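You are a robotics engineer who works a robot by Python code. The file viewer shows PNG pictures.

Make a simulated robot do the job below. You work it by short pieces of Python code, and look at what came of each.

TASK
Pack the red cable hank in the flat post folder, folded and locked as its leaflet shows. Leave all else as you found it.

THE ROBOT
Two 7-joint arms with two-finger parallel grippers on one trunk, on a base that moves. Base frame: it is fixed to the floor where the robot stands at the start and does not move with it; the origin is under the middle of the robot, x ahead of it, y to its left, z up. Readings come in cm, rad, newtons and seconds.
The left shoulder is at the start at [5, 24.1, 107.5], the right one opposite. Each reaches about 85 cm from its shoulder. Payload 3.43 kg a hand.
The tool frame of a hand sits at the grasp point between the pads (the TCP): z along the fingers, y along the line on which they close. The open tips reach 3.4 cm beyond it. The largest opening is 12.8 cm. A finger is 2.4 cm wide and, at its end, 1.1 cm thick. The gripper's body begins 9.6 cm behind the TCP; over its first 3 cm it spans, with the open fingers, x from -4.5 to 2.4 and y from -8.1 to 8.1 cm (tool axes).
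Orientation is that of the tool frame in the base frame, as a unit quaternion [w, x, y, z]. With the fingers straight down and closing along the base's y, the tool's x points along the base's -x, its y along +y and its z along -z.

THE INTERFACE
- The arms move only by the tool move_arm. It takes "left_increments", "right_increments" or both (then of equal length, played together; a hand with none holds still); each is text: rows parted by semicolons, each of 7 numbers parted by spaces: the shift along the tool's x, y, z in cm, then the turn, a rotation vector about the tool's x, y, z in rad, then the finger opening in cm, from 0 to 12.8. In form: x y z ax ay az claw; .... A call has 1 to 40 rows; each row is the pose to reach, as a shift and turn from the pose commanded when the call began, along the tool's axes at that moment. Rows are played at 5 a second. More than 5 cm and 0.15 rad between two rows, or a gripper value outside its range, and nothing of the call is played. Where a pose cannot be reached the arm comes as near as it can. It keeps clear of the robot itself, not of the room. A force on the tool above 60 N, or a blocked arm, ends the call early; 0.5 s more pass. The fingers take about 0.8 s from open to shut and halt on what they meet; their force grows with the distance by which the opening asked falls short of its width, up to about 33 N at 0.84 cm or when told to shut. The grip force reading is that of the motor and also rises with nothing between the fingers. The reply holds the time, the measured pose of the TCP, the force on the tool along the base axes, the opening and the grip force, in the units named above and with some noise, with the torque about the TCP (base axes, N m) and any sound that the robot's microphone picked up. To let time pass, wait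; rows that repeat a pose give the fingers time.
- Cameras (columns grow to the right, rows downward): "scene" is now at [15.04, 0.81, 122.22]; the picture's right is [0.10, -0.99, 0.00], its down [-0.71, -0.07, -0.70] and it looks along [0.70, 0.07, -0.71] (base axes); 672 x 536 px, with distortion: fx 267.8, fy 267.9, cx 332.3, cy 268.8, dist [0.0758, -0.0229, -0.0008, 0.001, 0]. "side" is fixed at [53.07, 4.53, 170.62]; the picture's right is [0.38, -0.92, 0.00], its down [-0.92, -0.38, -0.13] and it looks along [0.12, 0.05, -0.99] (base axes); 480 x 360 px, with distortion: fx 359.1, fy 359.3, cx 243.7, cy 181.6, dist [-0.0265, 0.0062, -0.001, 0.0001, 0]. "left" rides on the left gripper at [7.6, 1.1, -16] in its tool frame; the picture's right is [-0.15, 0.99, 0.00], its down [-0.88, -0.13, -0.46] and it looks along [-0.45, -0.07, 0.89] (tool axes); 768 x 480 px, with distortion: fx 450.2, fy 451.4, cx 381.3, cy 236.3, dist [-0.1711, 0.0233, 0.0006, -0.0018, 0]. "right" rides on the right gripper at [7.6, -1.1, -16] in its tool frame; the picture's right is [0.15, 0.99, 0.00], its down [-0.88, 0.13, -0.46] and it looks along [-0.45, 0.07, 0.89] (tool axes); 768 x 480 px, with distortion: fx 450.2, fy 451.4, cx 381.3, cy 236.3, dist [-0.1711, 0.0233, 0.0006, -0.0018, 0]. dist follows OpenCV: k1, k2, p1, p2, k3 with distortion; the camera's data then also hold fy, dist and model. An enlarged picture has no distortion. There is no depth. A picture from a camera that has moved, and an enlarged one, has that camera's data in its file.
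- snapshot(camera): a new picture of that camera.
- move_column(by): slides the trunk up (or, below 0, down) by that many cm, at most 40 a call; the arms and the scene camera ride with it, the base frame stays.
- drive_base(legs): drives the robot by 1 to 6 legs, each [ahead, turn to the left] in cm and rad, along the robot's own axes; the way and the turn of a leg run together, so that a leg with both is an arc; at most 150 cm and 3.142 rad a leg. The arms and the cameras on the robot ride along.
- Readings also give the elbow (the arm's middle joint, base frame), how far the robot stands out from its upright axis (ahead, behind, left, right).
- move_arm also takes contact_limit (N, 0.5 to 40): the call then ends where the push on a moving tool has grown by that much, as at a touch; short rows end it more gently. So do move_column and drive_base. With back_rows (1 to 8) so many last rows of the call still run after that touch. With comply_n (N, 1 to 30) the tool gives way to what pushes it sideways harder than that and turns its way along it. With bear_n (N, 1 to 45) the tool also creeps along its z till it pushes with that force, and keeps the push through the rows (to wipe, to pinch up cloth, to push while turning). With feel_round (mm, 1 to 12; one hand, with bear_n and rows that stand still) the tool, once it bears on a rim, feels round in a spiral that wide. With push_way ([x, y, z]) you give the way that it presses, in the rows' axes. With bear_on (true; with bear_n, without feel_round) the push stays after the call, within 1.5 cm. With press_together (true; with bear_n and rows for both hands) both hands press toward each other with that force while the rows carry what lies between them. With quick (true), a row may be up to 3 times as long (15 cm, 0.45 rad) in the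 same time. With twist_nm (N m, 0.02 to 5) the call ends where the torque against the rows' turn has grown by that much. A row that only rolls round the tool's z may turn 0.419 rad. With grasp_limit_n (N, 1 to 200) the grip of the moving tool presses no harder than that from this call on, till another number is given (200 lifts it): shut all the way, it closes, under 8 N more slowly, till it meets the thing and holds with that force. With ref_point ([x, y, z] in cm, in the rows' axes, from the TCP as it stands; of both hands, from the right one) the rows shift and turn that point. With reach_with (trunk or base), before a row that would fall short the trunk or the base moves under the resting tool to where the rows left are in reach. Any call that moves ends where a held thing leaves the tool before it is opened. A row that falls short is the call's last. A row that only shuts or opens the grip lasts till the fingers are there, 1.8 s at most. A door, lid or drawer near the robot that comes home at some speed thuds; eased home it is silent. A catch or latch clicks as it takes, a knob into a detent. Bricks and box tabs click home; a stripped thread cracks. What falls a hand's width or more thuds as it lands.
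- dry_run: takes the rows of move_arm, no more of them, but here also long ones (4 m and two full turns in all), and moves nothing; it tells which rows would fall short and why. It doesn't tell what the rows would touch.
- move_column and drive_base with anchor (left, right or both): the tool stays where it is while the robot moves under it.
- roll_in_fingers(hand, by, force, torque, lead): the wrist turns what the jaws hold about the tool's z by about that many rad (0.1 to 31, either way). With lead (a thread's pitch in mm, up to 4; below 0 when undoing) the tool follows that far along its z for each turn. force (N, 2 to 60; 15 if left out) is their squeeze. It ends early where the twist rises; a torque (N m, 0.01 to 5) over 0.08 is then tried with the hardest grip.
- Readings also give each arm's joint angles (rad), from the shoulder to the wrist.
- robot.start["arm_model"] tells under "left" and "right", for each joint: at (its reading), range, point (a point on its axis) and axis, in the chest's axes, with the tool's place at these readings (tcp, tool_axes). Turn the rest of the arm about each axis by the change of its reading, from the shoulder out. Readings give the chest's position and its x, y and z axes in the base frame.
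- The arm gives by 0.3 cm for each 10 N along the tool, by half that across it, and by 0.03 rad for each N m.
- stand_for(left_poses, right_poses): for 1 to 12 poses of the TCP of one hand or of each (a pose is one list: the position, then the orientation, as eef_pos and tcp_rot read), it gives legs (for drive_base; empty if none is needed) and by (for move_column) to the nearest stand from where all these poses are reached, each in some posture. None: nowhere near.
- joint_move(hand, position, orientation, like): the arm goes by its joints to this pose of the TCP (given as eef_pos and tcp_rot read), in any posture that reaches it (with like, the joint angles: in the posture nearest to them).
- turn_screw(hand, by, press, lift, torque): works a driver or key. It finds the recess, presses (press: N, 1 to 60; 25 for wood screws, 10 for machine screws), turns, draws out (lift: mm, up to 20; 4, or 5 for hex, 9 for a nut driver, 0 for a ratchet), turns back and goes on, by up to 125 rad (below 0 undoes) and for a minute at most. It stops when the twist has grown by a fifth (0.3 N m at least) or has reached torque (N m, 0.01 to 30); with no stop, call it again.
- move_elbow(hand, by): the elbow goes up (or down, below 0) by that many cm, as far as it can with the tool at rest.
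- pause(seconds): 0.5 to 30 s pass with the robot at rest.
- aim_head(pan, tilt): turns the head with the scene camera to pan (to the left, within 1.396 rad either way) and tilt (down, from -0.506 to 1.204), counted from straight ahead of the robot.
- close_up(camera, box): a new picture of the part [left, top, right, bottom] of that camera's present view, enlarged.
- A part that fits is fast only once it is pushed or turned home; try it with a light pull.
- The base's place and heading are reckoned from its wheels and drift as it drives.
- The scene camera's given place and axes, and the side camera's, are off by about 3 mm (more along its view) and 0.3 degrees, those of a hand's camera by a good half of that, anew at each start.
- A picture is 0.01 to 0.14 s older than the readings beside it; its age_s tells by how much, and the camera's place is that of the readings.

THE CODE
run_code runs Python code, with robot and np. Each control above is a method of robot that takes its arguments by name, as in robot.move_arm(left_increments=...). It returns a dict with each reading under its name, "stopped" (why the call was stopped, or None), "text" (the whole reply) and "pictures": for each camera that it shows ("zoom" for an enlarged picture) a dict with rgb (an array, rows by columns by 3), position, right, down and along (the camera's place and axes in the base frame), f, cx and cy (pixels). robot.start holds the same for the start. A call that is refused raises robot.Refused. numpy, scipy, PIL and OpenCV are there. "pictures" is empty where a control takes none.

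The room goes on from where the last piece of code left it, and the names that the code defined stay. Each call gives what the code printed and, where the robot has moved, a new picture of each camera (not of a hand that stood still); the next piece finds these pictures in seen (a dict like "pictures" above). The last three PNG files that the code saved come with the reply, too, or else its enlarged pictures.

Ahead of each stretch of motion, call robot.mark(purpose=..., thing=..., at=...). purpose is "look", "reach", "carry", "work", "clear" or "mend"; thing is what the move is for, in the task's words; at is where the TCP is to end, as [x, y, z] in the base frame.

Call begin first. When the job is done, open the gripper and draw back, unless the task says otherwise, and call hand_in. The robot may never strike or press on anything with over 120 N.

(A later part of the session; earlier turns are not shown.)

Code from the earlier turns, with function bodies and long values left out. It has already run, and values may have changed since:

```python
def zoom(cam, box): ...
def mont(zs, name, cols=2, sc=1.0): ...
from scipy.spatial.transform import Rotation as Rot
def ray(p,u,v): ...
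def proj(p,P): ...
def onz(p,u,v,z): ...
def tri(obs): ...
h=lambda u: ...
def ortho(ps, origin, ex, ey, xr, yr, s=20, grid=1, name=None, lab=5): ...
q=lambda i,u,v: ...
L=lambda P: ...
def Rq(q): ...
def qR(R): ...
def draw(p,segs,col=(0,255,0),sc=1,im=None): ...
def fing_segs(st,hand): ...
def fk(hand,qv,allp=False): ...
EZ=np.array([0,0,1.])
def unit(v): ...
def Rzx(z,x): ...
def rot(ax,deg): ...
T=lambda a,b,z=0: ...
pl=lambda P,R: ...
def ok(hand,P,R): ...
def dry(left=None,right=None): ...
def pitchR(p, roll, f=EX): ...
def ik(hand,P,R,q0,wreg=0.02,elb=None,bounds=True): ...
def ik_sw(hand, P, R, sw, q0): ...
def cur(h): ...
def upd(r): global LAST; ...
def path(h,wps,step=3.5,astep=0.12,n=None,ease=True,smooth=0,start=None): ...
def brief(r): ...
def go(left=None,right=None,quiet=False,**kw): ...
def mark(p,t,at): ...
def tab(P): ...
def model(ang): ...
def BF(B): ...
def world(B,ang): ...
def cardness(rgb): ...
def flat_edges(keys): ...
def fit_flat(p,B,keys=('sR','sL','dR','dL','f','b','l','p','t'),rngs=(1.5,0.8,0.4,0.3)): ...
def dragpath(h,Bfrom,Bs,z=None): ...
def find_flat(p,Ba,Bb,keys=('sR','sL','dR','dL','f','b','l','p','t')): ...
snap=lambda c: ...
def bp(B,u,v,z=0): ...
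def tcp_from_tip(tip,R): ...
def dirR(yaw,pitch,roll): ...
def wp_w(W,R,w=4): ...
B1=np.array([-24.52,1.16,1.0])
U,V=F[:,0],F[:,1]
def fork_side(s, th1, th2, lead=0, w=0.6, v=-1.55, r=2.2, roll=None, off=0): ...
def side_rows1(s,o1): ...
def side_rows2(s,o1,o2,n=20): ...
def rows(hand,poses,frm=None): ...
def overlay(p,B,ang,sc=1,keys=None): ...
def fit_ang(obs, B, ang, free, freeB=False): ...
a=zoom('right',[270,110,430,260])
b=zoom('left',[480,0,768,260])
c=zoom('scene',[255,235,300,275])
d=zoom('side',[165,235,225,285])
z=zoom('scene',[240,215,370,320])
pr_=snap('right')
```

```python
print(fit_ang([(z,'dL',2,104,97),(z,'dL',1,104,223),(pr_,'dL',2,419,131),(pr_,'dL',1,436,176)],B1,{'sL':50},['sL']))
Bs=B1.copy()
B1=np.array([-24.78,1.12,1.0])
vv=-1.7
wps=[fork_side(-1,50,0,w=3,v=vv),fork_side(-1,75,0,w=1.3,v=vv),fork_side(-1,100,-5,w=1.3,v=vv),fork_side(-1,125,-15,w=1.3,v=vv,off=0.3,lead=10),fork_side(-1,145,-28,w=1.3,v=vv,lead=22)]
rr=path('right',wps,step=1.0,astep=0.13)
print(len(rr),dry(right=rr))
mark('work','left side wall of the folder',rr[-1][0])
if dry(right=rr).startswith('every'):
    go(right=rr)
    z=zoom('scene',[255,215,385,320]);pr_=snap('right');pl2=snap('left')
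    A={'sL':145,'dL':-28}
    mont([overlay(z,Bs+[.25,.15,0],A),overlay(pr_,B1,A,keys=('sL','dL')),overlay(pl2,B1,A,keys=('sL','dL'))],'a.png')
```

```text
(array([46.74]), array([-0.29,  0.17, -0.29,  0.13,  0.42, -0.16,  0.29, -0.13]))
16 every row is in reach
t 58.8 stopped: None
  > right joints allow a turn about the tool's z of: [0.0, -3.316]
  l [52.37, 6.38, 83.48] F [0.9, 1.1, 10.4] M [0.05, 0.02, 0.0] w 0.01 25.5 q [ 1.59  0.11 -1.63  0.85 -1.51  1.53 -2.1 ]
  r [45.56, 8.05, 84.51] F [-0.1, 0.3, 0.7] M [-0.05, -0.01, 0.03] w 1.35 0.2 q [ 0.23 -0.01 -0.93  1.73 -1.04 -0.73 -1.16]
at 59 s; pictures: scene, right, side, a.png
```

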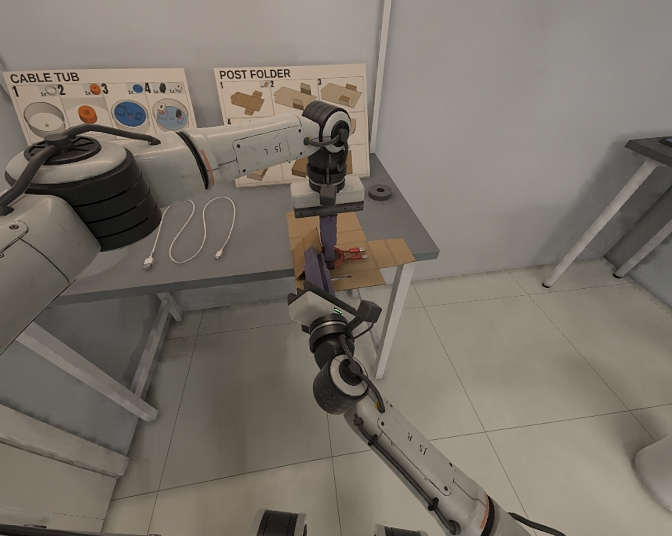

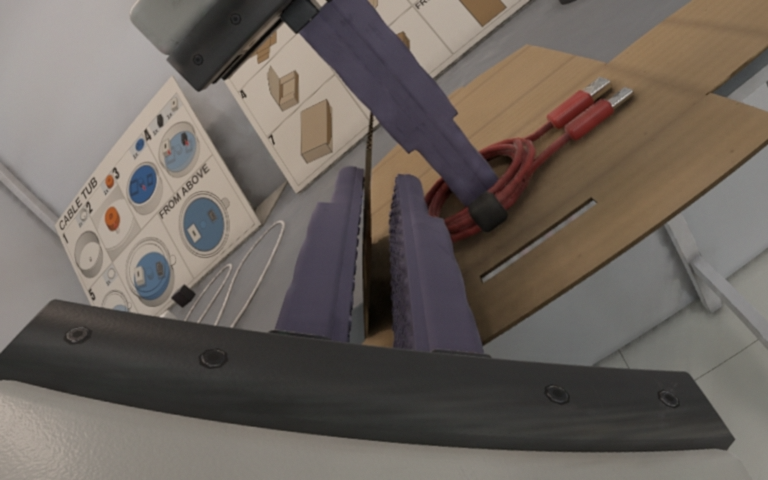

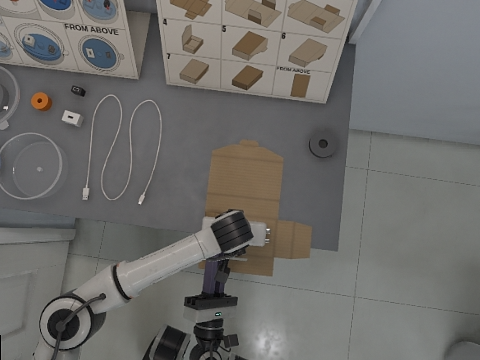

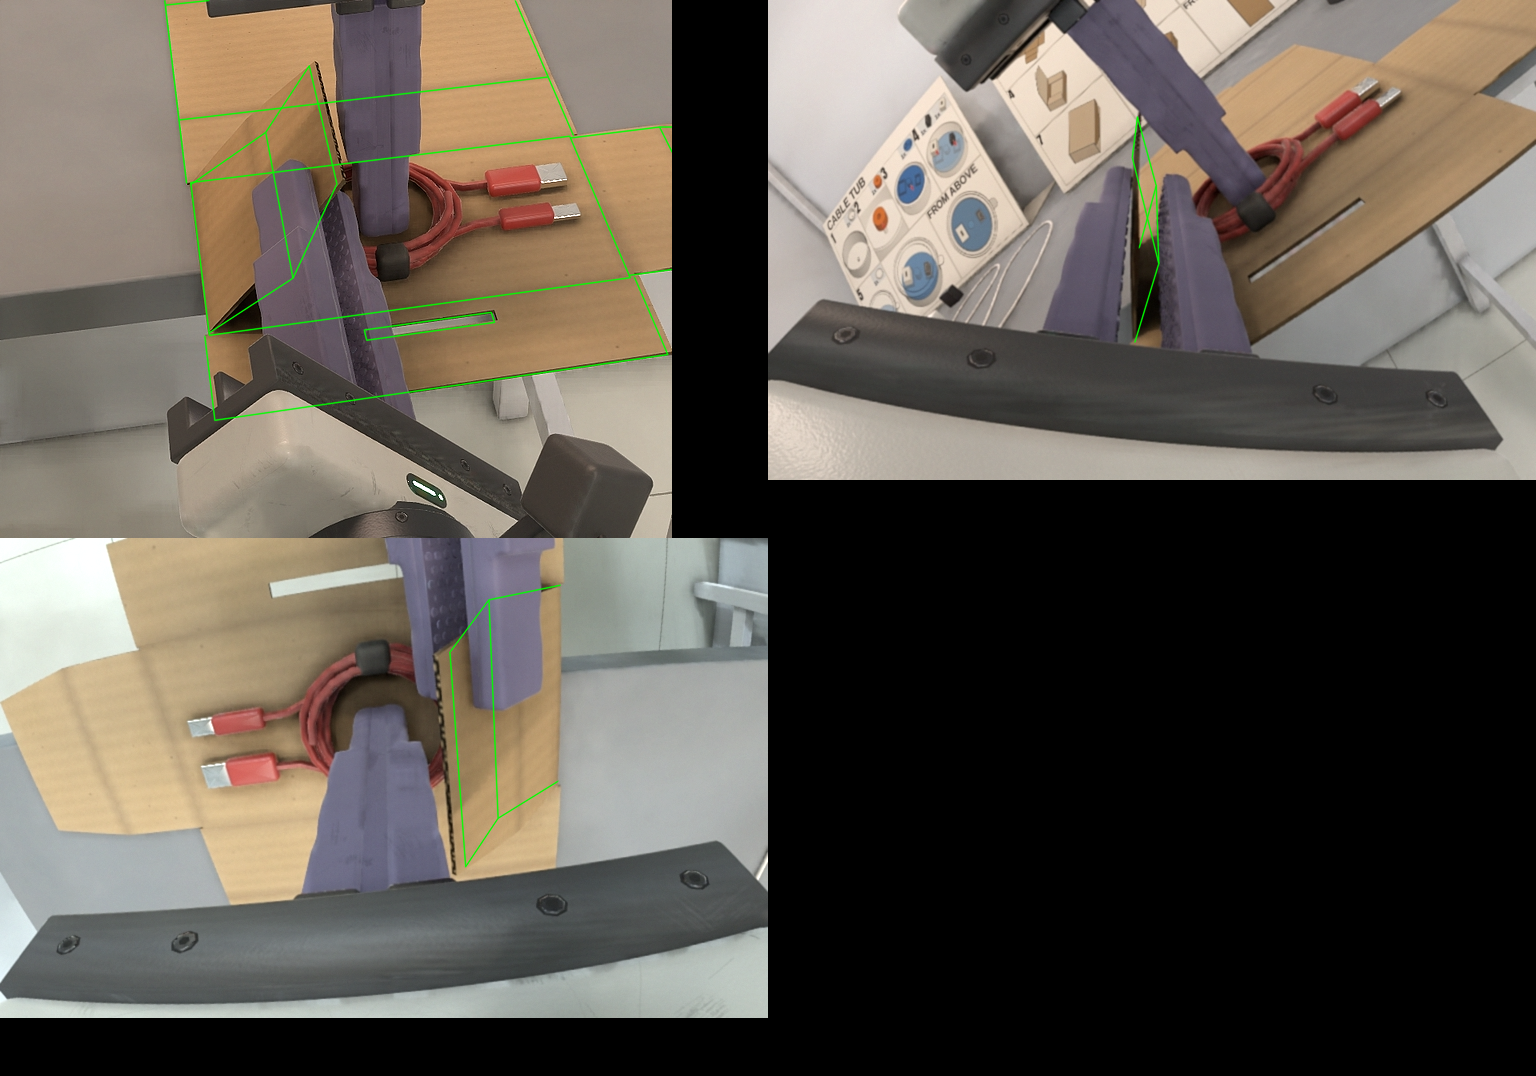

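```python
go(right=path('right',[fork_side(-1,110,0,w=2.2,v=vv),fork_side(-1,90,0,w=4,v=vv),fork_side(-1,74,0,w=5.2,v=vv)],step=1.2,astep=0.14))
z=zoom('scene',[245,215,375,320]);pr_=snap('right')
Bsc=Bs+[.25,.15,0]
mont([overlay(z,Bsc,{'sL':74}),overlay(pr_,B1,{'sL':74})],'a.png')
```

```text
t 61.5 stopped: None
  > right joints allow a turn about the tool's z of: [0.698, -1.92]
  l [52.37, 6.38, 83.48] F [0.2, 1.2, 10.4] M [0.02, -0.02, 0.0] w 0.01 25.1 q [ 1.59  0.11 -1.63  0.85 -1.51  1.53 -2.1 ]
  r [43.81, 14.39, 86.56] F [-0.7, 0.9, 0.3] M [-0.01, 0.01, 0.0] w 5.23 0.0 q [ 0.47 -0.07 -1.21  1.63 -0.98 -1.03 -2.17]
at 62 s; pictures: scene, right, side, a.png
```

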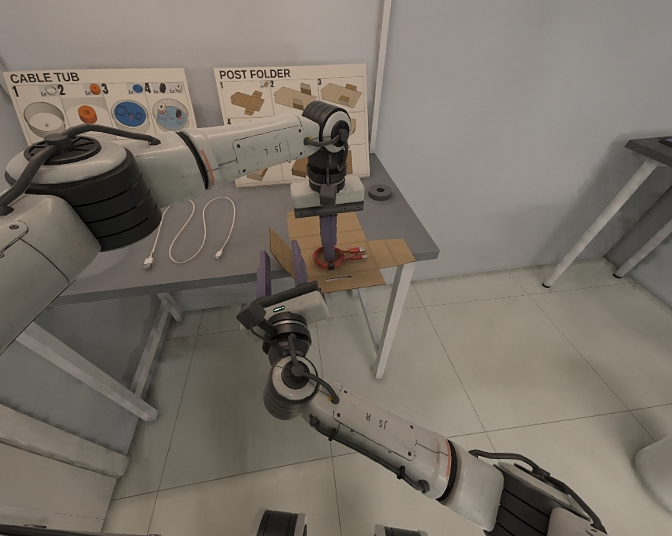

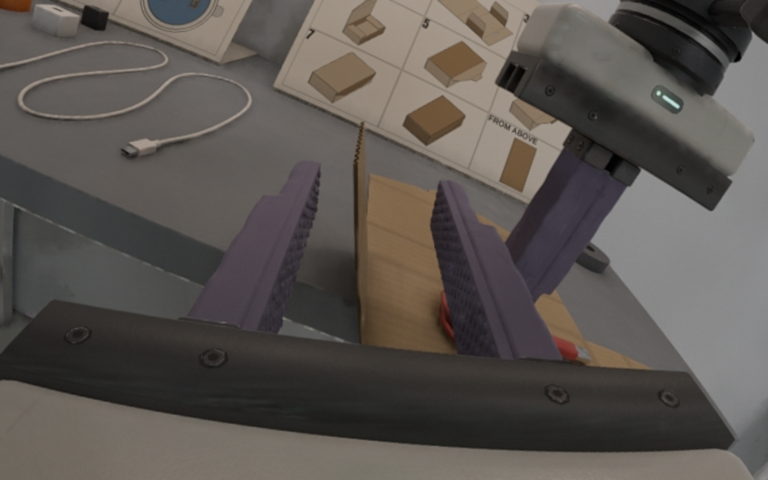

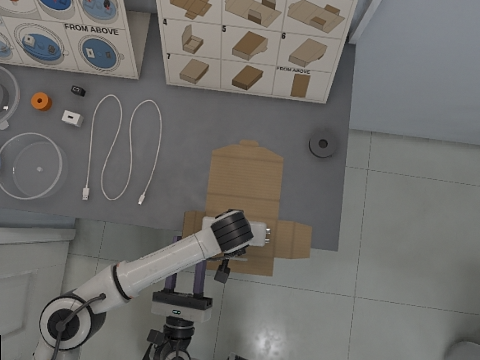

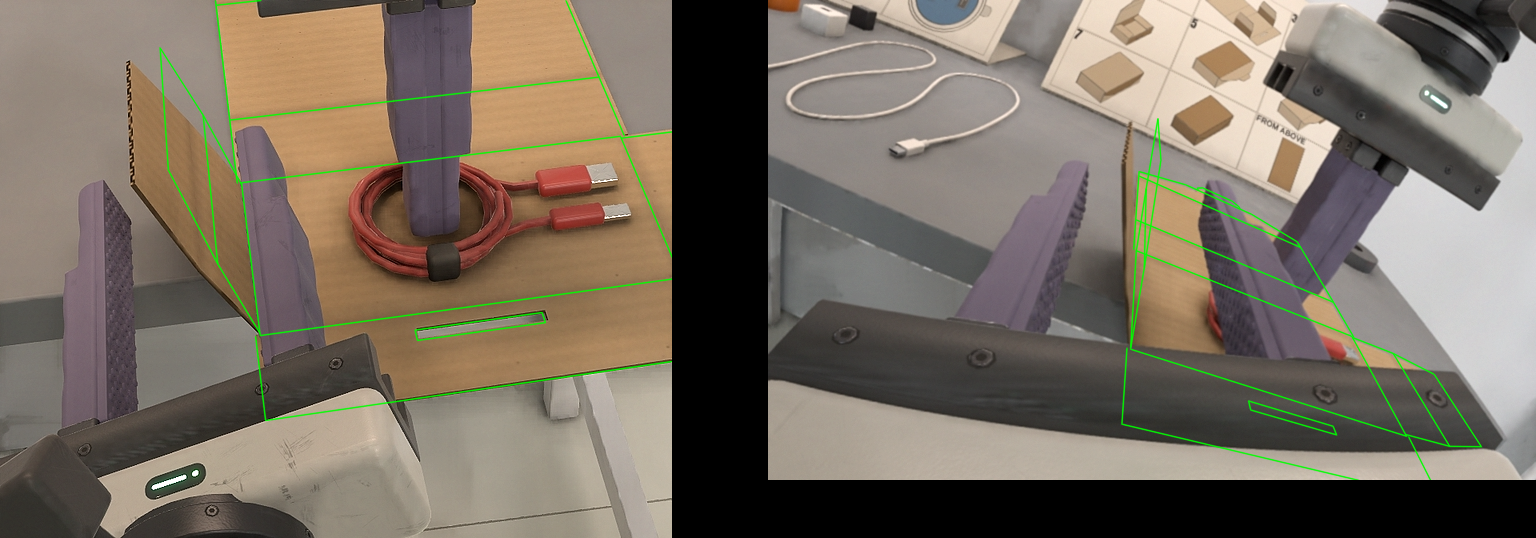

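```python
Rl=pitchR(78,0,V);Phd=tcp_from_tip(bp(Bs,0,6.9,0.075+1.2*np.sin(np.radians(12))),Rl)
P0,R0,_=cur('left')
pl_=path('left',[(P0+2.6*EZ,R0,0),(Phd+2.6*EZ,Rl,0),(Phd+0.5*EZ,Rl,0)],step=1.4,astep=0.06,smooth=1)
print(dry(left=pl_+[(Phd-0.5*EZ,Rl,0)]))
mark('reach','back panel of the folder',Phd)
go(left=pl_)
go(left=[(Phd+0.1*EZ,Rl,0)]*6,bear_n=10,bear_on=True)
print(fit_flat(zoom('side',[160,130,350,275]),B1,keys=('sR','dR','f','b','l','p','t')))
wps=[fork_side(-1,80,0,w=2,v=vv),fork_side(-1,100,0,w=0.7,v=vv),fork_side(-1,130,0,w=0.7,v=vv),fork_side(-1,148,0,w=0.7,v=vv,r=3.0)]
print(dry(right=path('right',wps,step=1.0,astep=0.13)))
```

```text
every row is in reach
t 63.6 stopped: None
  > left joints allow a turn about the tool's z of: [0.873, -5.061]
  l [57.64, 6.93, 83.86] F [-0.2, -0.3, -0.6] M [0.0, 0.02, -0.01] w 0.01 25.6 q [ 1.61  0.04 -1.69  0.75 -1.64  1.41 -2.14]
  r [43.89, 14.47, 86.5] F [-0.5, 0.1, 0.1] M [-0.01, -0.04, -0.01] w 5.23 0.0 q [ 0.47 -0.07 -1.21  1.63 -0.98 -1.03 -2.17]
t 65.0 stopped: None
  > left joints allow a turn about the tool's z of: [0.873, -5.061]
  l [57.69, 6.85, 83.62] F [-2.8, 0.3, 10.8] M [0.02, 0.15, -0.03] w 0.01 24.8 q [ 1.6   0.05 -1.69  0.76 -1.64  1.4  -2.13]
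  r [43.85, 14.47, 86.5] F [0.5, -0.2, 0.4] M [-0.04, -0.01, 0.02] w 5.23 0.1 q [ 0.47 -0.07 -1.21  1.63 -0.98 -1.03 -2.16]
(array([-24.58,   1.13,   1.09]), 231, 0.016196070181065964)
every row is in reach
at 65 s; pictures: scene, left, side, 284_zoom.png
```

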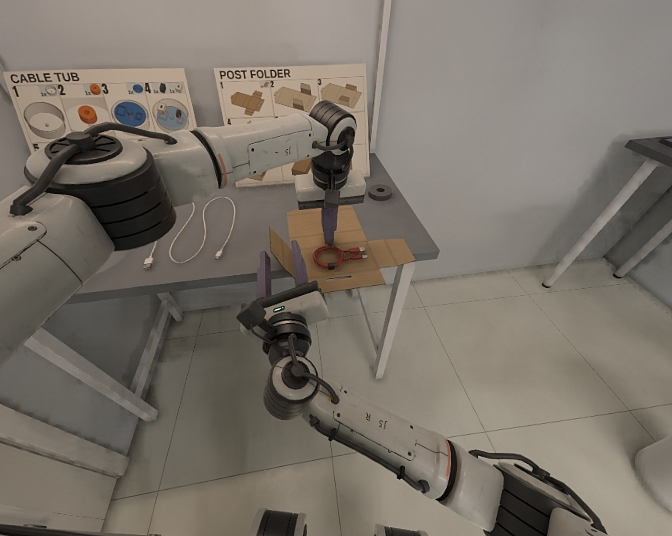

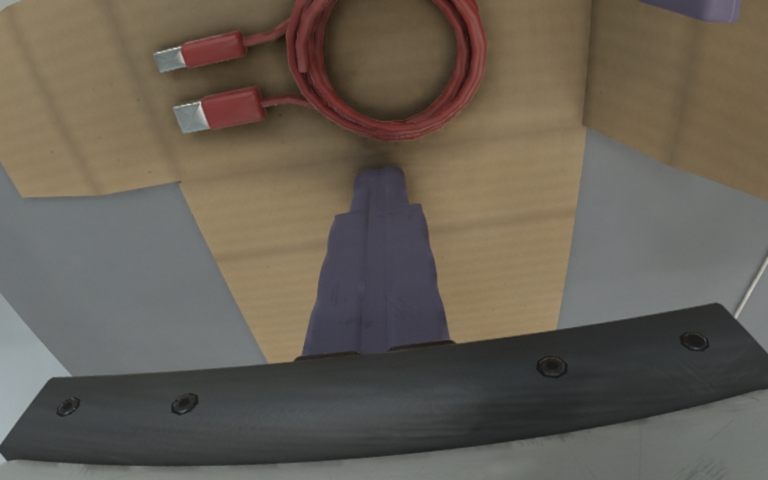

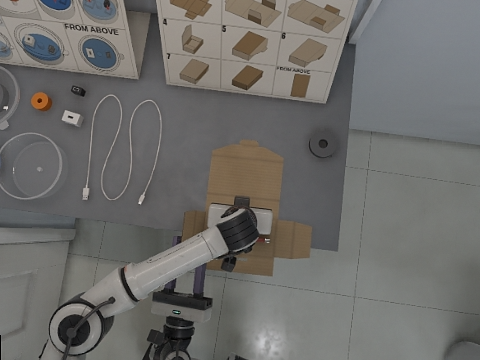

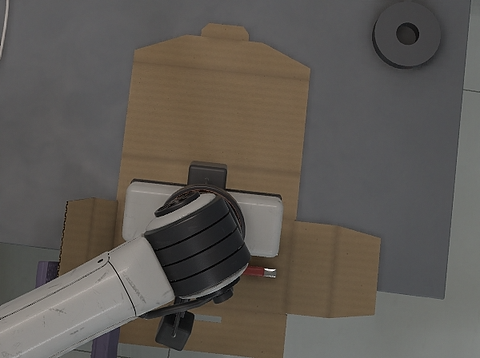

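```python
def over_rows(s,th0,o1=157.5,w=0.6):
    out=[]
    n=int(np.ceil((o1-th0)/6.5))
    for th in np.linspace(th0,o1,n+1)[1:]:
        t=np.clip((th-95)/(o1-10-95),0,1)
        out.append(fork_side(s,th,0,lead=15*t,w=w,v=vv,r=2.2+1.8*t))
    return out
rr=over_rows(-1,74)
print(dry(right=rr))
mark('work','left side wall of the folder',rr[-1][0])
go(right=rr+[rr[-1]]*6)
z1=zoom('scene',[255,215,385,320]);p1=snap('right')
A={'sL':157}
go(right=path('right',[fork_side(-1,135,0,w=1.5,v=vv,r=3.2),fork_side(-1,110,0,w=2.8,v=vv),fork_side(-1,84,0,w=4.6,v=vv)],step=1.4,astep=0.14))
z=zoom('scene',[245,215,375,320]);pr_=snap('right')
mont([overlay(z1,Bsc,A),overlay(p1,B1,A,keys=('sL','dL')),overlay(z,Bsc,{'sL':75}),overlay(pr_,B1,{'sL':75})],'a.png')
```

```text
every row is in reach
t 68.9 stopped: None
  > right joints allow a turn about the tool's z of: [0.0, -3.84]
  l [57.69, 6.85, 83.62] F [-2.5, 0.2, 9.7] M [0.03, 0.14, -0.03] w 0.01 25.0 q [ 1.6   0.05 -1.69  0.76 -1.64  1.4  -2.13]
  r [46.27, 5.19, 83.28] F [-0.7, -0.7, -0.1] M [-0.05, -0.05, -0.01] w 0.54 2.3 q [ 0.17  0.03 -0.83  1.76 -1.02 -0.63 -0.61]
t 71.9 stopped: None
  > right joints allow a turn about the tool's z of: [1.047, -2.094]
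  l [57.7, 6.85, 83.62] F [-2.6, 1.9, 9.9] M [0.04, 0.14, -0.06] w 0.01 25.4 q [ 1.6   0.05 -1.69  0.76 -1.64  1.4  -2.13]
  r [43.9, 13.19, 86.77] F [0.7, 0.1, -0.6] M [0.0, 0.0, 0.03] w 4.43 0.1 q [ 0.5  -0.02 -1.24  1.67 -0.94 -1.07 -1.97]
at 72 s; pictures: scene, right, side, a.png
```

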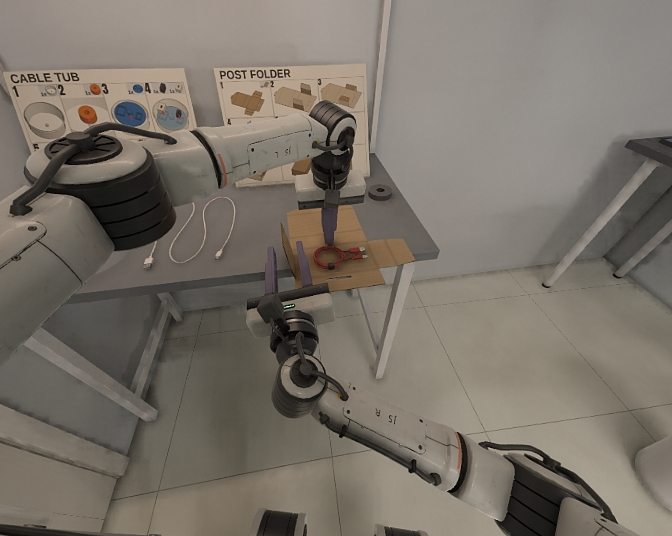

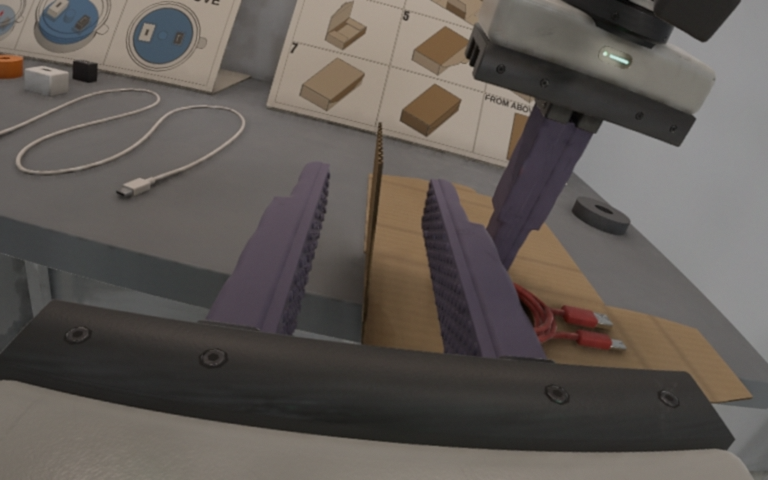

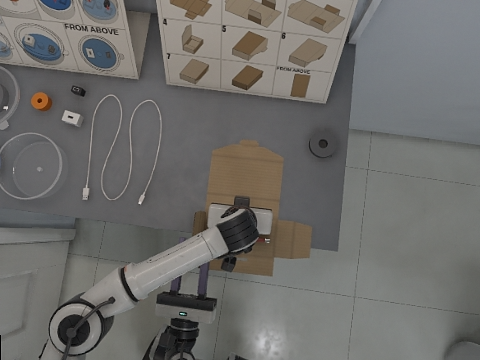

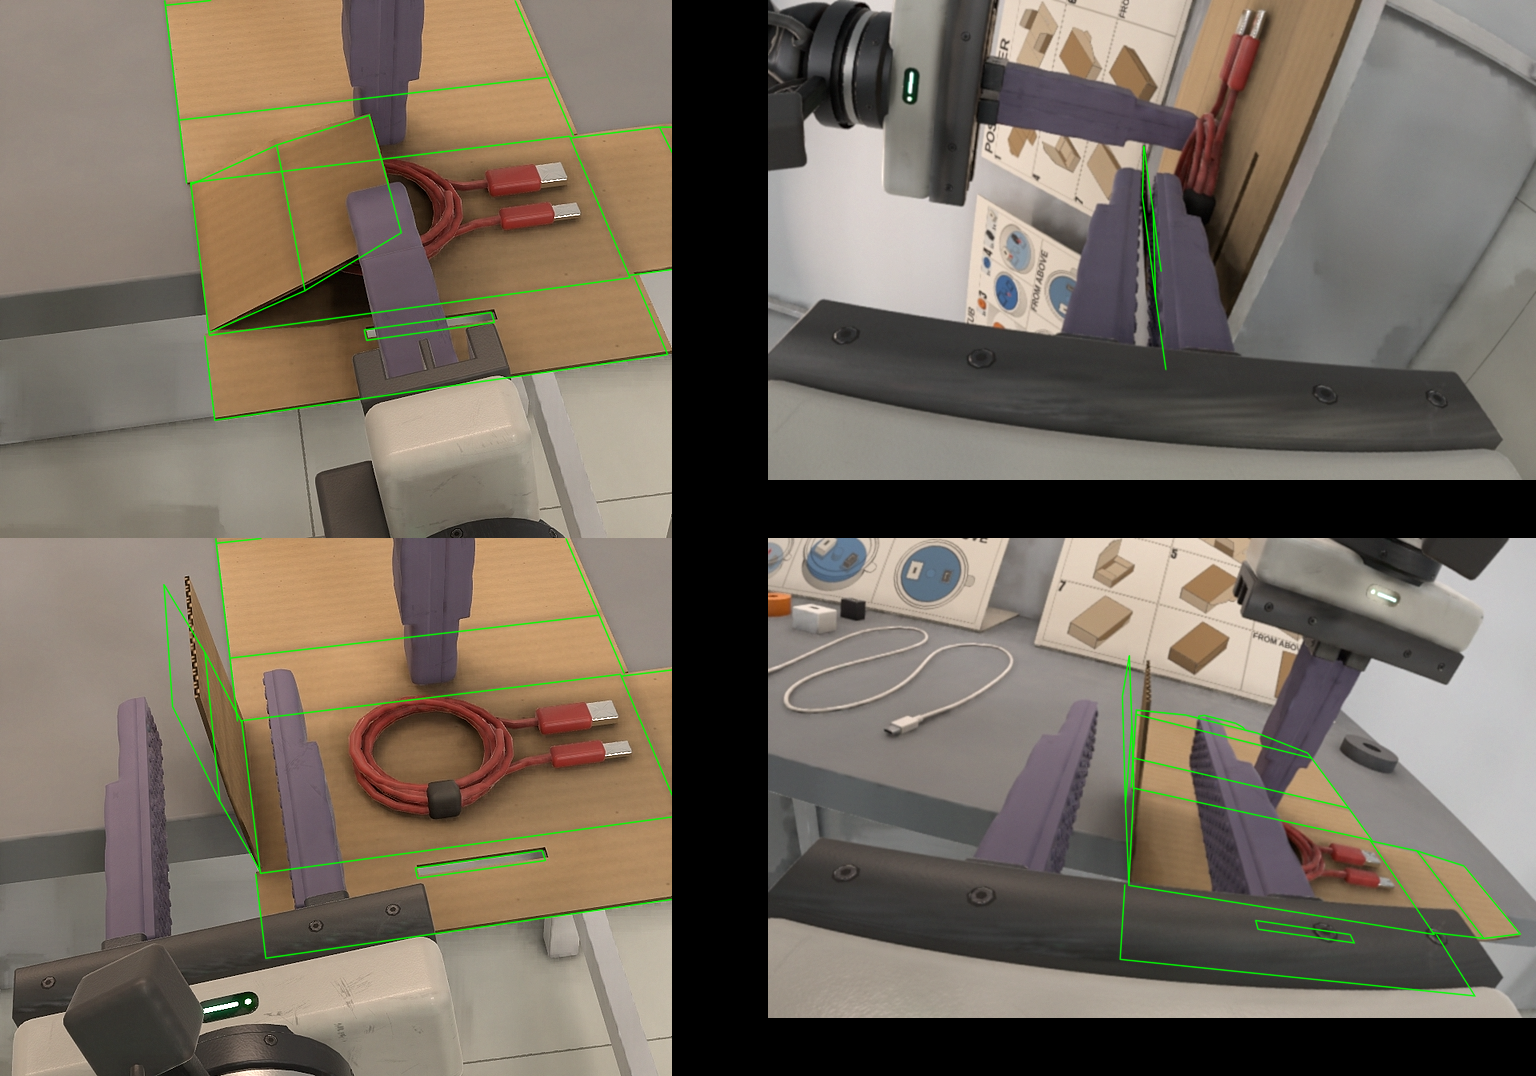

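```python
def dust_rows(s,th1=82,o2=142,e1=68):
    out=[fork_side(s,th1,0,w=0.6,v=vv,r=r) for r in (2.7,3.2,3.5)]
    for t in np.linspace(0,1,22)[1:]:
        out.append(fork_side(s,th1+(e1-th1)*np.clip((t-0.55)/0.45,0,1),o2*t,lead=11*min(1,t*2.5),w=0.6,v=vv,r=3.5))
    return out
def dust_back(s):
    return path('right',[fork_side(s,76,115,w=0.9,v=vv,r=3.5),fork_side(s,80,92,w=1.8,v=vv,r=3.2),fork_side(s,80,72,w=2.6,v=vv,r=3.0)],step=1.2,astep=0.14)
rr=dust_rows(-1)
print(dry(right=rr))
mark('work','left dust flap of the folder',rr[-1][0])
go(right=rr+[rr[-1]]*3)
z1=zoom('scene',[255,215,385,320]);p1=snap('right')
A={'sL':68,'dL':142}
go(right=dust_back(-1))
z=zoom('scene',[245,215,375,320]);pr_=snap('right');A2={'sL':80,'dL':70}
mont([overlay(z1,Bsc,A),overlay(p1,B1,A,keys=('sL','dL')),overlay(z,Bsc,A2),overlay(pr_,B1,A2,keys=('sL','dL'))],'a.png')
```

```text
every row is in reach
t 75.8 stopped: stopped in row 18 (right hand): the held thing left the tool; the commanded pose is now the measured one
  > right joints allow a turn about the tool's z of: [0.0, -4.014]
  > stopped in row 18 (right hand): the held thing left the tool; the commanded pose is now the measured one
  l [57.69, 6.84, 83.63] F [-3.2, 0.0, 8.6] M [0.02, 0.12, -0.02] w 0.01 25.0 q [ 1.6   0.05 -1.69  0.76 -1.64  1.4  -2.13]
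  r [45.06, 10.22, 84.5] F [0.9, 0.6, -1.1] M [-0.03, -0.07, 0.02] w 0.62 1.7 q [ 0.27 -0.04 -0.98  1.69 -1.06 -0.8  -0.28]
t 77.6 stopped: None
  > right joints allow a turn about the tool's z of: [0.524, -3.316]
  l [57.69, 6.84, 83.62] F [-3.3, 0.5, 10.0] M [0.03, 0.16, 0.02] w 0.01 25.8 q [ 1.6   0.05 -1.69  0.76 -1.64  1.4  -2.13]
  r [44.86, 10.82, 86.05] F [-0.1, 0.2, -0.4] M [0.03, -0.01, -0.01] w 2.57 0.7 q [ 0.38  0.01 -1.1   1.71 -0.99 -0.93 -0.86]
at 78 s; pictures: scene, right, side, a.png
```

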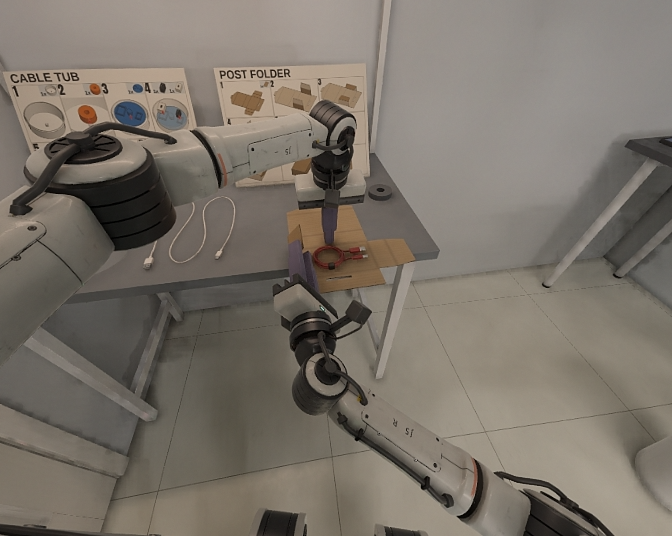

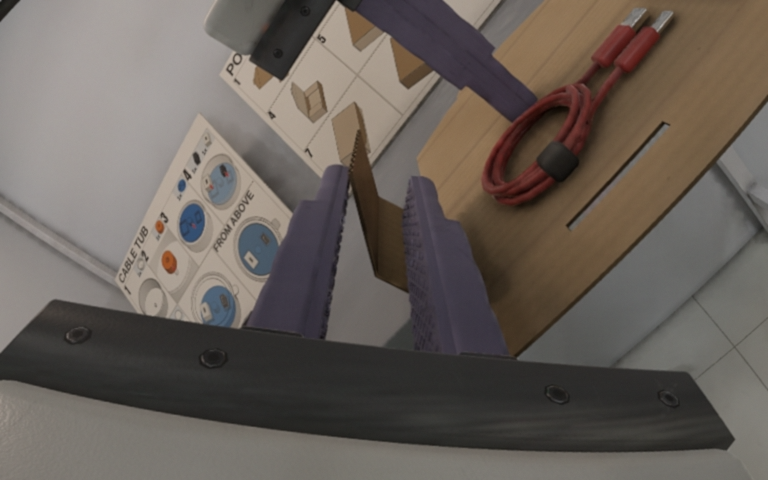

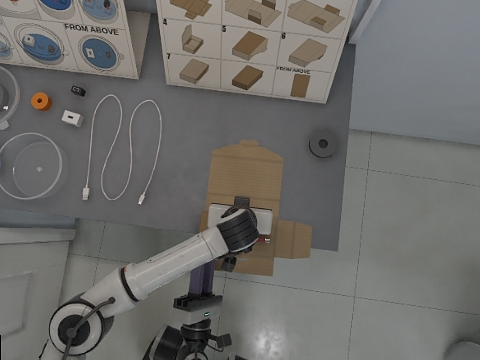

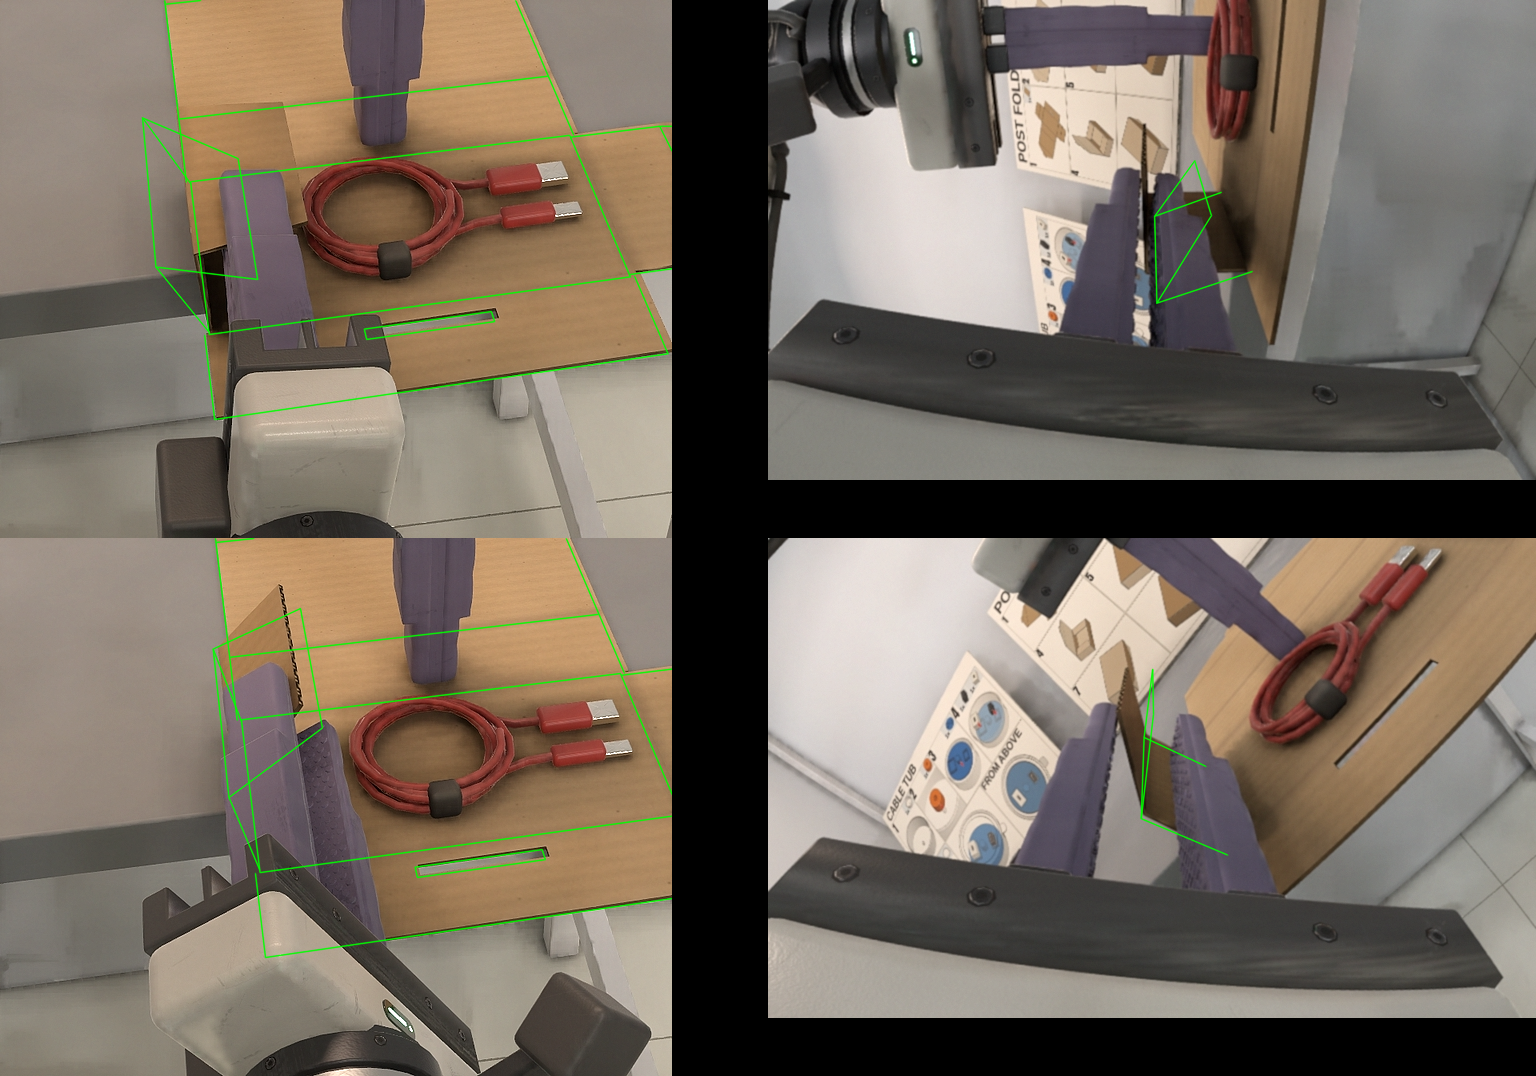

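```python
import re
def go_thru(hand,rr,**kw):
    for k in range(4):
        r=go(**{hand:rr},**kw)
        if r['stopped'] and 'held thing left' in r['stopped']:
            P,R,_=cur(hand)
            d=[np.linalg.norm(p-P)+4*np.linalg.norm(Rot.from_matrix(R.T@q_).as_rotvec()) for p,q_,w in rr]
            i=int(np.argmin(d));rr=rr[i+1:]
            if not rr: break
        else: break
    return r
rr=[fork_side(-1,81,78,w=1.2,v=vv,r=3.3),fork_side(-1,81,84,lead=1,w=0.6,v=vv,r=3.5)]
for t in np.linspace(0,1,10)[1:]:
    rr.append(fork_side(-1,81-13*t,84+58*t,lead=1+10*t,w=0.6,v=vv,r=3.5))
print(dry(right=rr))
go_thru('right',rr+[rr[-1]]*3)
z1=zoom('scene',[255,215,385,320]);p1=snap('right')
go_thru('right',dust_back(-1))
z=zoom('scene',[245,215,375,320]);pr_=snap('right');A2={'sL':80,'dL':70}
mont([overlay(z1,Bsc,A),overlay(p1,B1,A,keys=('sL','dL')),overlay(z,Bsc,A2),overlay(pr_,B1,A2,keys=('sL','dL'))],'a.png')
```

```text
every row is in reach
t 80.4 stopped: None
  > right joints allow a turn about the tool's z of: [0.0, -4.538]
  l [57.7, 6.84, 83.62] F [-2.0, 0.5, 9.2] M [0.02, 0.09, 0.0] w 0.01 25.2 q [ 1.6   0.05 -1.69  0.76 -1.64  1.4  -2.13]
  r [44.58, 11.1, 82.6] F [-0.2, -2.6, 2.4] M [0.03, -0.04, 0.0] w 0.6 0.2 q [ 0.26 -0.04 -1.02  1.62 -1.14 -0.8   0.41]
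t 83.1 stopped: None
  > right joints allow a turn about the tool's z of: [1.222, -3.316]
  l [57.7, 6.84, 83.62] F [-1.7, 1.3, 8.9] M [0.01, 0.14, 0.01] w 0.01 24.8 q [ 1.6   0.05 -1.69  0.76 -1.64  1.4  -2.13]
  r [44.73, 10.87, 85.89] F [0.1, 0.0, 0.3] M [-0.02, -0.04, 0.03] w 2.58 0.0 q [ 0.5   0.05 -1.22  1.71 -0.92 -1.04 -0.78]
at 83 s; pictures: scene, side, a.png
```

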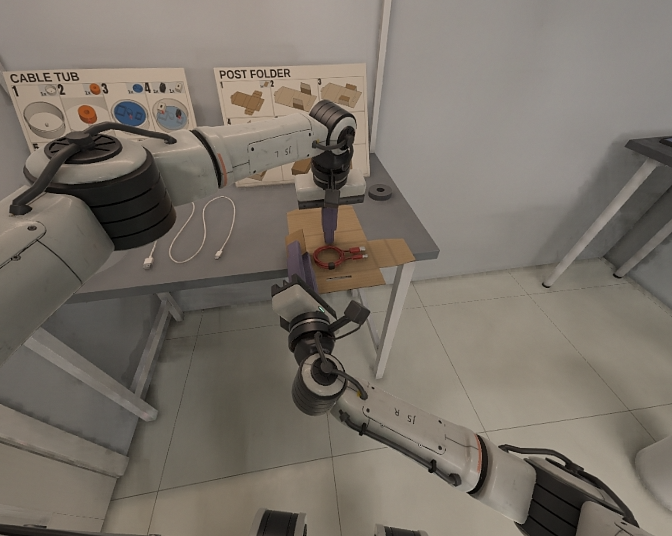

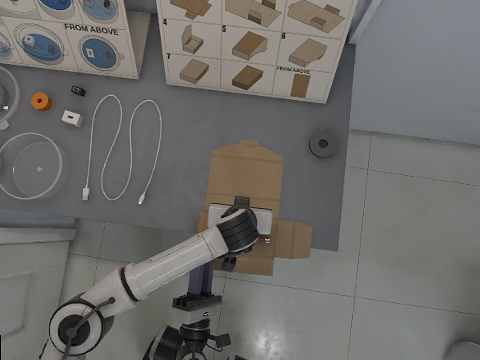

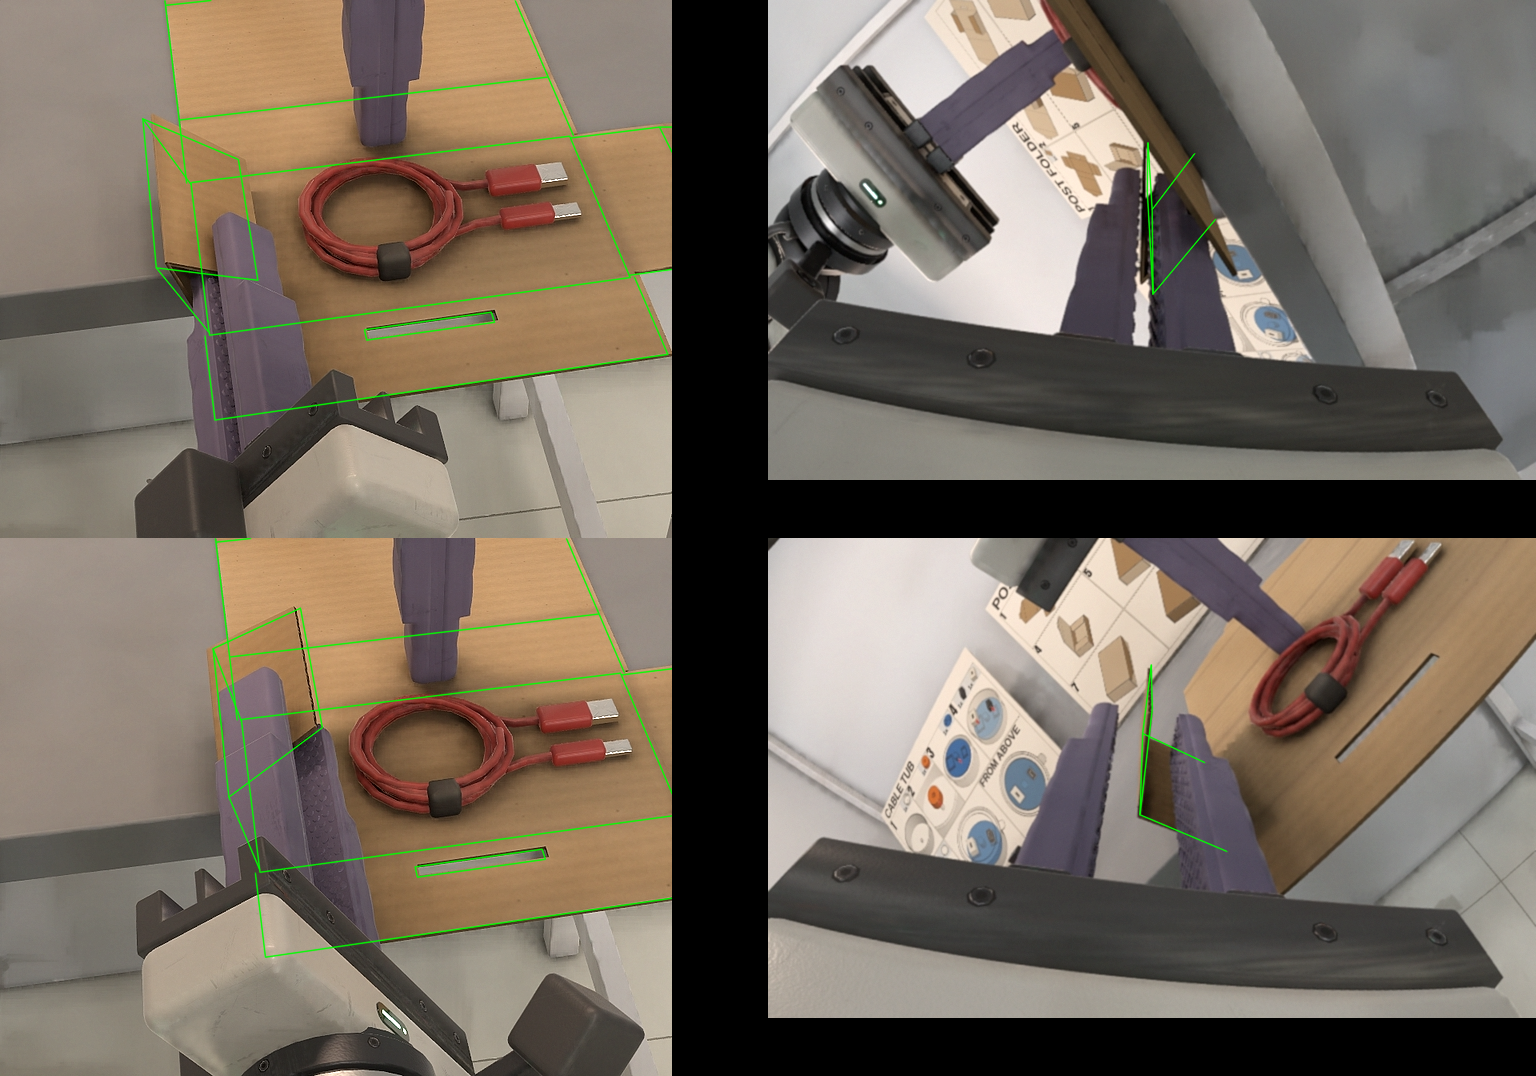

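```python
P0,R0,w0=cur('right')
wps=[(P0-4.2*V,R0,w0),(bp(B1,2,-10,6.2),pitchR(0,310,V),2.6),(bp(B1,12,-10,5.2),pitchR(0,375,V),3),(bp(B1,15.7,-9.3,0.3),pitchR(0,415,V),3.5)]
rr=path('right',wps,step=2.2,astep=0.135,smooth=1)
ent=[fork_side(1,0,0,roll=35,w=3.5,v=-2.05)]
print(len(rr),dry(right=rr+ent+[fork_side(1,60,0),fork_side(1,110,0),fork_side(1,157,0,r=4,lead=15),fork_side(1,82,0),fork_side(1,82,70,r=3.5),fork_side(1,68,142,r=3.5,lead=11)]))
mark('reach','right side flap of the folder',ent[0][0])
if dry(right=rr).startswith('every'): go(right=rr)
pr_=snap('right');z=zoom('scene',[275,205,425,325])
edge=[np.array([T(a,0,0) for a in np.linspace(-30,0,20)])]
A2={'sL':78,'dL':73}
mont([draw(z,edge,(255,0,0),im=overlay(z,Bsc,A2)),draw(pr_,edge,(255,0,0),im=overlay(pr_,B1,A2))],'a.png')
```

```text
26 every row is in reach
t 88.7 stopped: None
  > right joints allow a turn about the tool's z of: [1.92, -5.934]
  l [57.71, 6.84, 83.62] F [-1.8, 0.6, 10.7] M [0.01, 0.11, -0.01] w 0.01 24.9 q [ 1.6   0.05 -1.69  0.76 -1.64  1.4  -2.13]
  r [47.27, -12.26, 80.38] F [0.0, 0.3, 1.3] M [-0.03, 0.02, -0.02] w 3.56 0.0 q [-0.11  0.18 -0.31  1.92 -0.2  -0.2   1.29]
at 89 s; pictures: scene, right, side, a.png
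```

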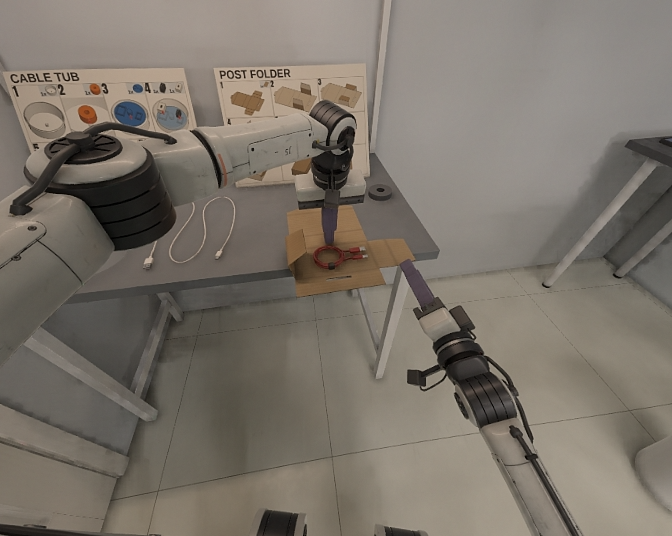

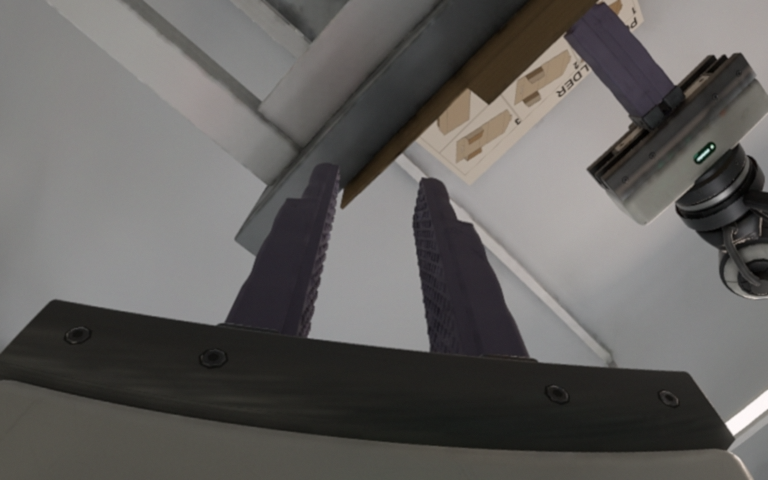

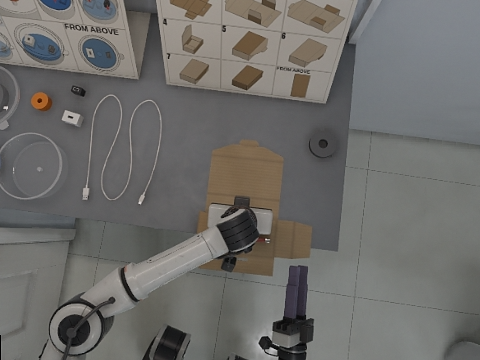

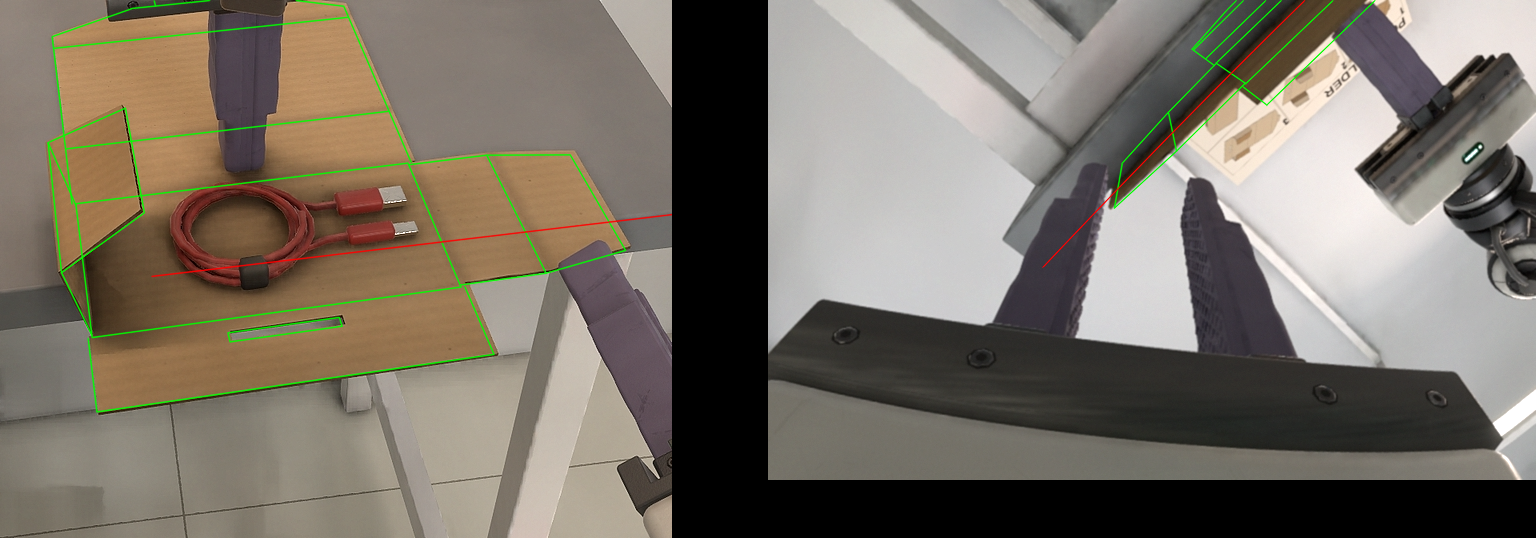

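```python
go(right=path('right',[fork_side(1,0,0,roll=35,w=3.5,v=-2.0)],step=1.2),contact_limit=6)
if LAST['stopped'] is None:
    rr=[]
    for th in np.linspace(0,74,11)[1:]:
        ro=max(th,35+th*0.5);mis=np.radians(ro-th)
        w=max(1.3,(2.4*np.sin(mis)+0.15)/np.cos(mis)+0.3+max(0,(35-th))*0.04)
        rr.append(fork_side(1,th,0,roll=ro,w=w,v=-2.0+0.3*np.clip((th-25)/30,0,1)))
    rr+=over_rows(1,74)
    print(dry(right=rr))
    mark('work','right side wall of the folder',rr[-1][0])
    go_thru('right',rr+[rr[-1]]*6)
    z1=zoom('scene',[275,215,405,320]);p1=snap('right')
    go_thru('right',path('right',[fork_side(1,135,0,w=1.5,v=vv,r=3.5),fork_side(1,110,0,w=2.0,v=vv,r=3.2),fork_side(1,82,0,w=2.4,v=vv,r=3.2)],step=1.4,astep=0.14))
    z=zoom('scene',[275,215,405,320]);pr_=snap('right')
    mont([overlay(z1,Bsc,{'sR':157},keys=('sR','dR')),overlay(p1,B1,{'sR':157},keys=('sR','dR')),overlay(z,Bsc,{'sR':80,**A2}),overlay(pr_,B1,{'sR':80},keys=('sR','dR'))],'a.png')
```

```text
t 90.8 stopped: None
  > right joints allow a turn about the tool's z of: [1.571, -6.283]
  l [57.71, 6.84, 83.62] F [-2.1, 0.1, 10.9] M [0.0, 0.16, -0.02] w 0.01 25.3 q [ 1.6   0.05 -1.69  0.76 -1.64  1.4  -2.13]
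  r [50.69, -11.11, 80.22] F [-0.7, -0.2, 0.0] M [0.01, 0.02, 0.0] w 3.56 0.0 q [ 0.01  0.14 -0.33  1.79 -0.19 -0.2   1.28]
every row is in reach
t 96.7 stopped: None
  > right joints allow a turn about the tool's z of: [1.571, -4.014]
  l [57.72, 6.84, 83.62] F [-2.3, 1.1, 10.4] M [0.01, 0.13, -0.01] w 0.01 25.5 q [ 1.6   0.05 -1.69  0.76 -1.64  1.4  -2.13]
  r [47.1, 2.75, 83.2] F [0.2, -0.1, 0.7] M [-0.02, 0.0, -0.01] w 0.66 0.1 q [ 0.44  0.27 -1.12  1.78 -0.93 -0.89 -0.07]
t 99.8 stopped: None
  > right joints allow a turn about the tool's z of: [0.873, -5.585]
  l [57.72, 6.84, 83.62] F [-1.9, 1.2, 9.9] M [0.0, 0.14, 0.0] w 0.01 25.2 q [ 1.6   0.05 -1.69  0.76 -1.64  1.4  -2.13]
  r [49.52, -5.62, 87.67] F [0.3, -0.4, 0.8] M [-0.01, -0.01, 0.0] w 2.21 0.1 q [ 0.17  0.22 -0.59  1.96 -0.53 -0.55  0.9 ]
at 100 s; pictures: scene, right, side, a.png
```

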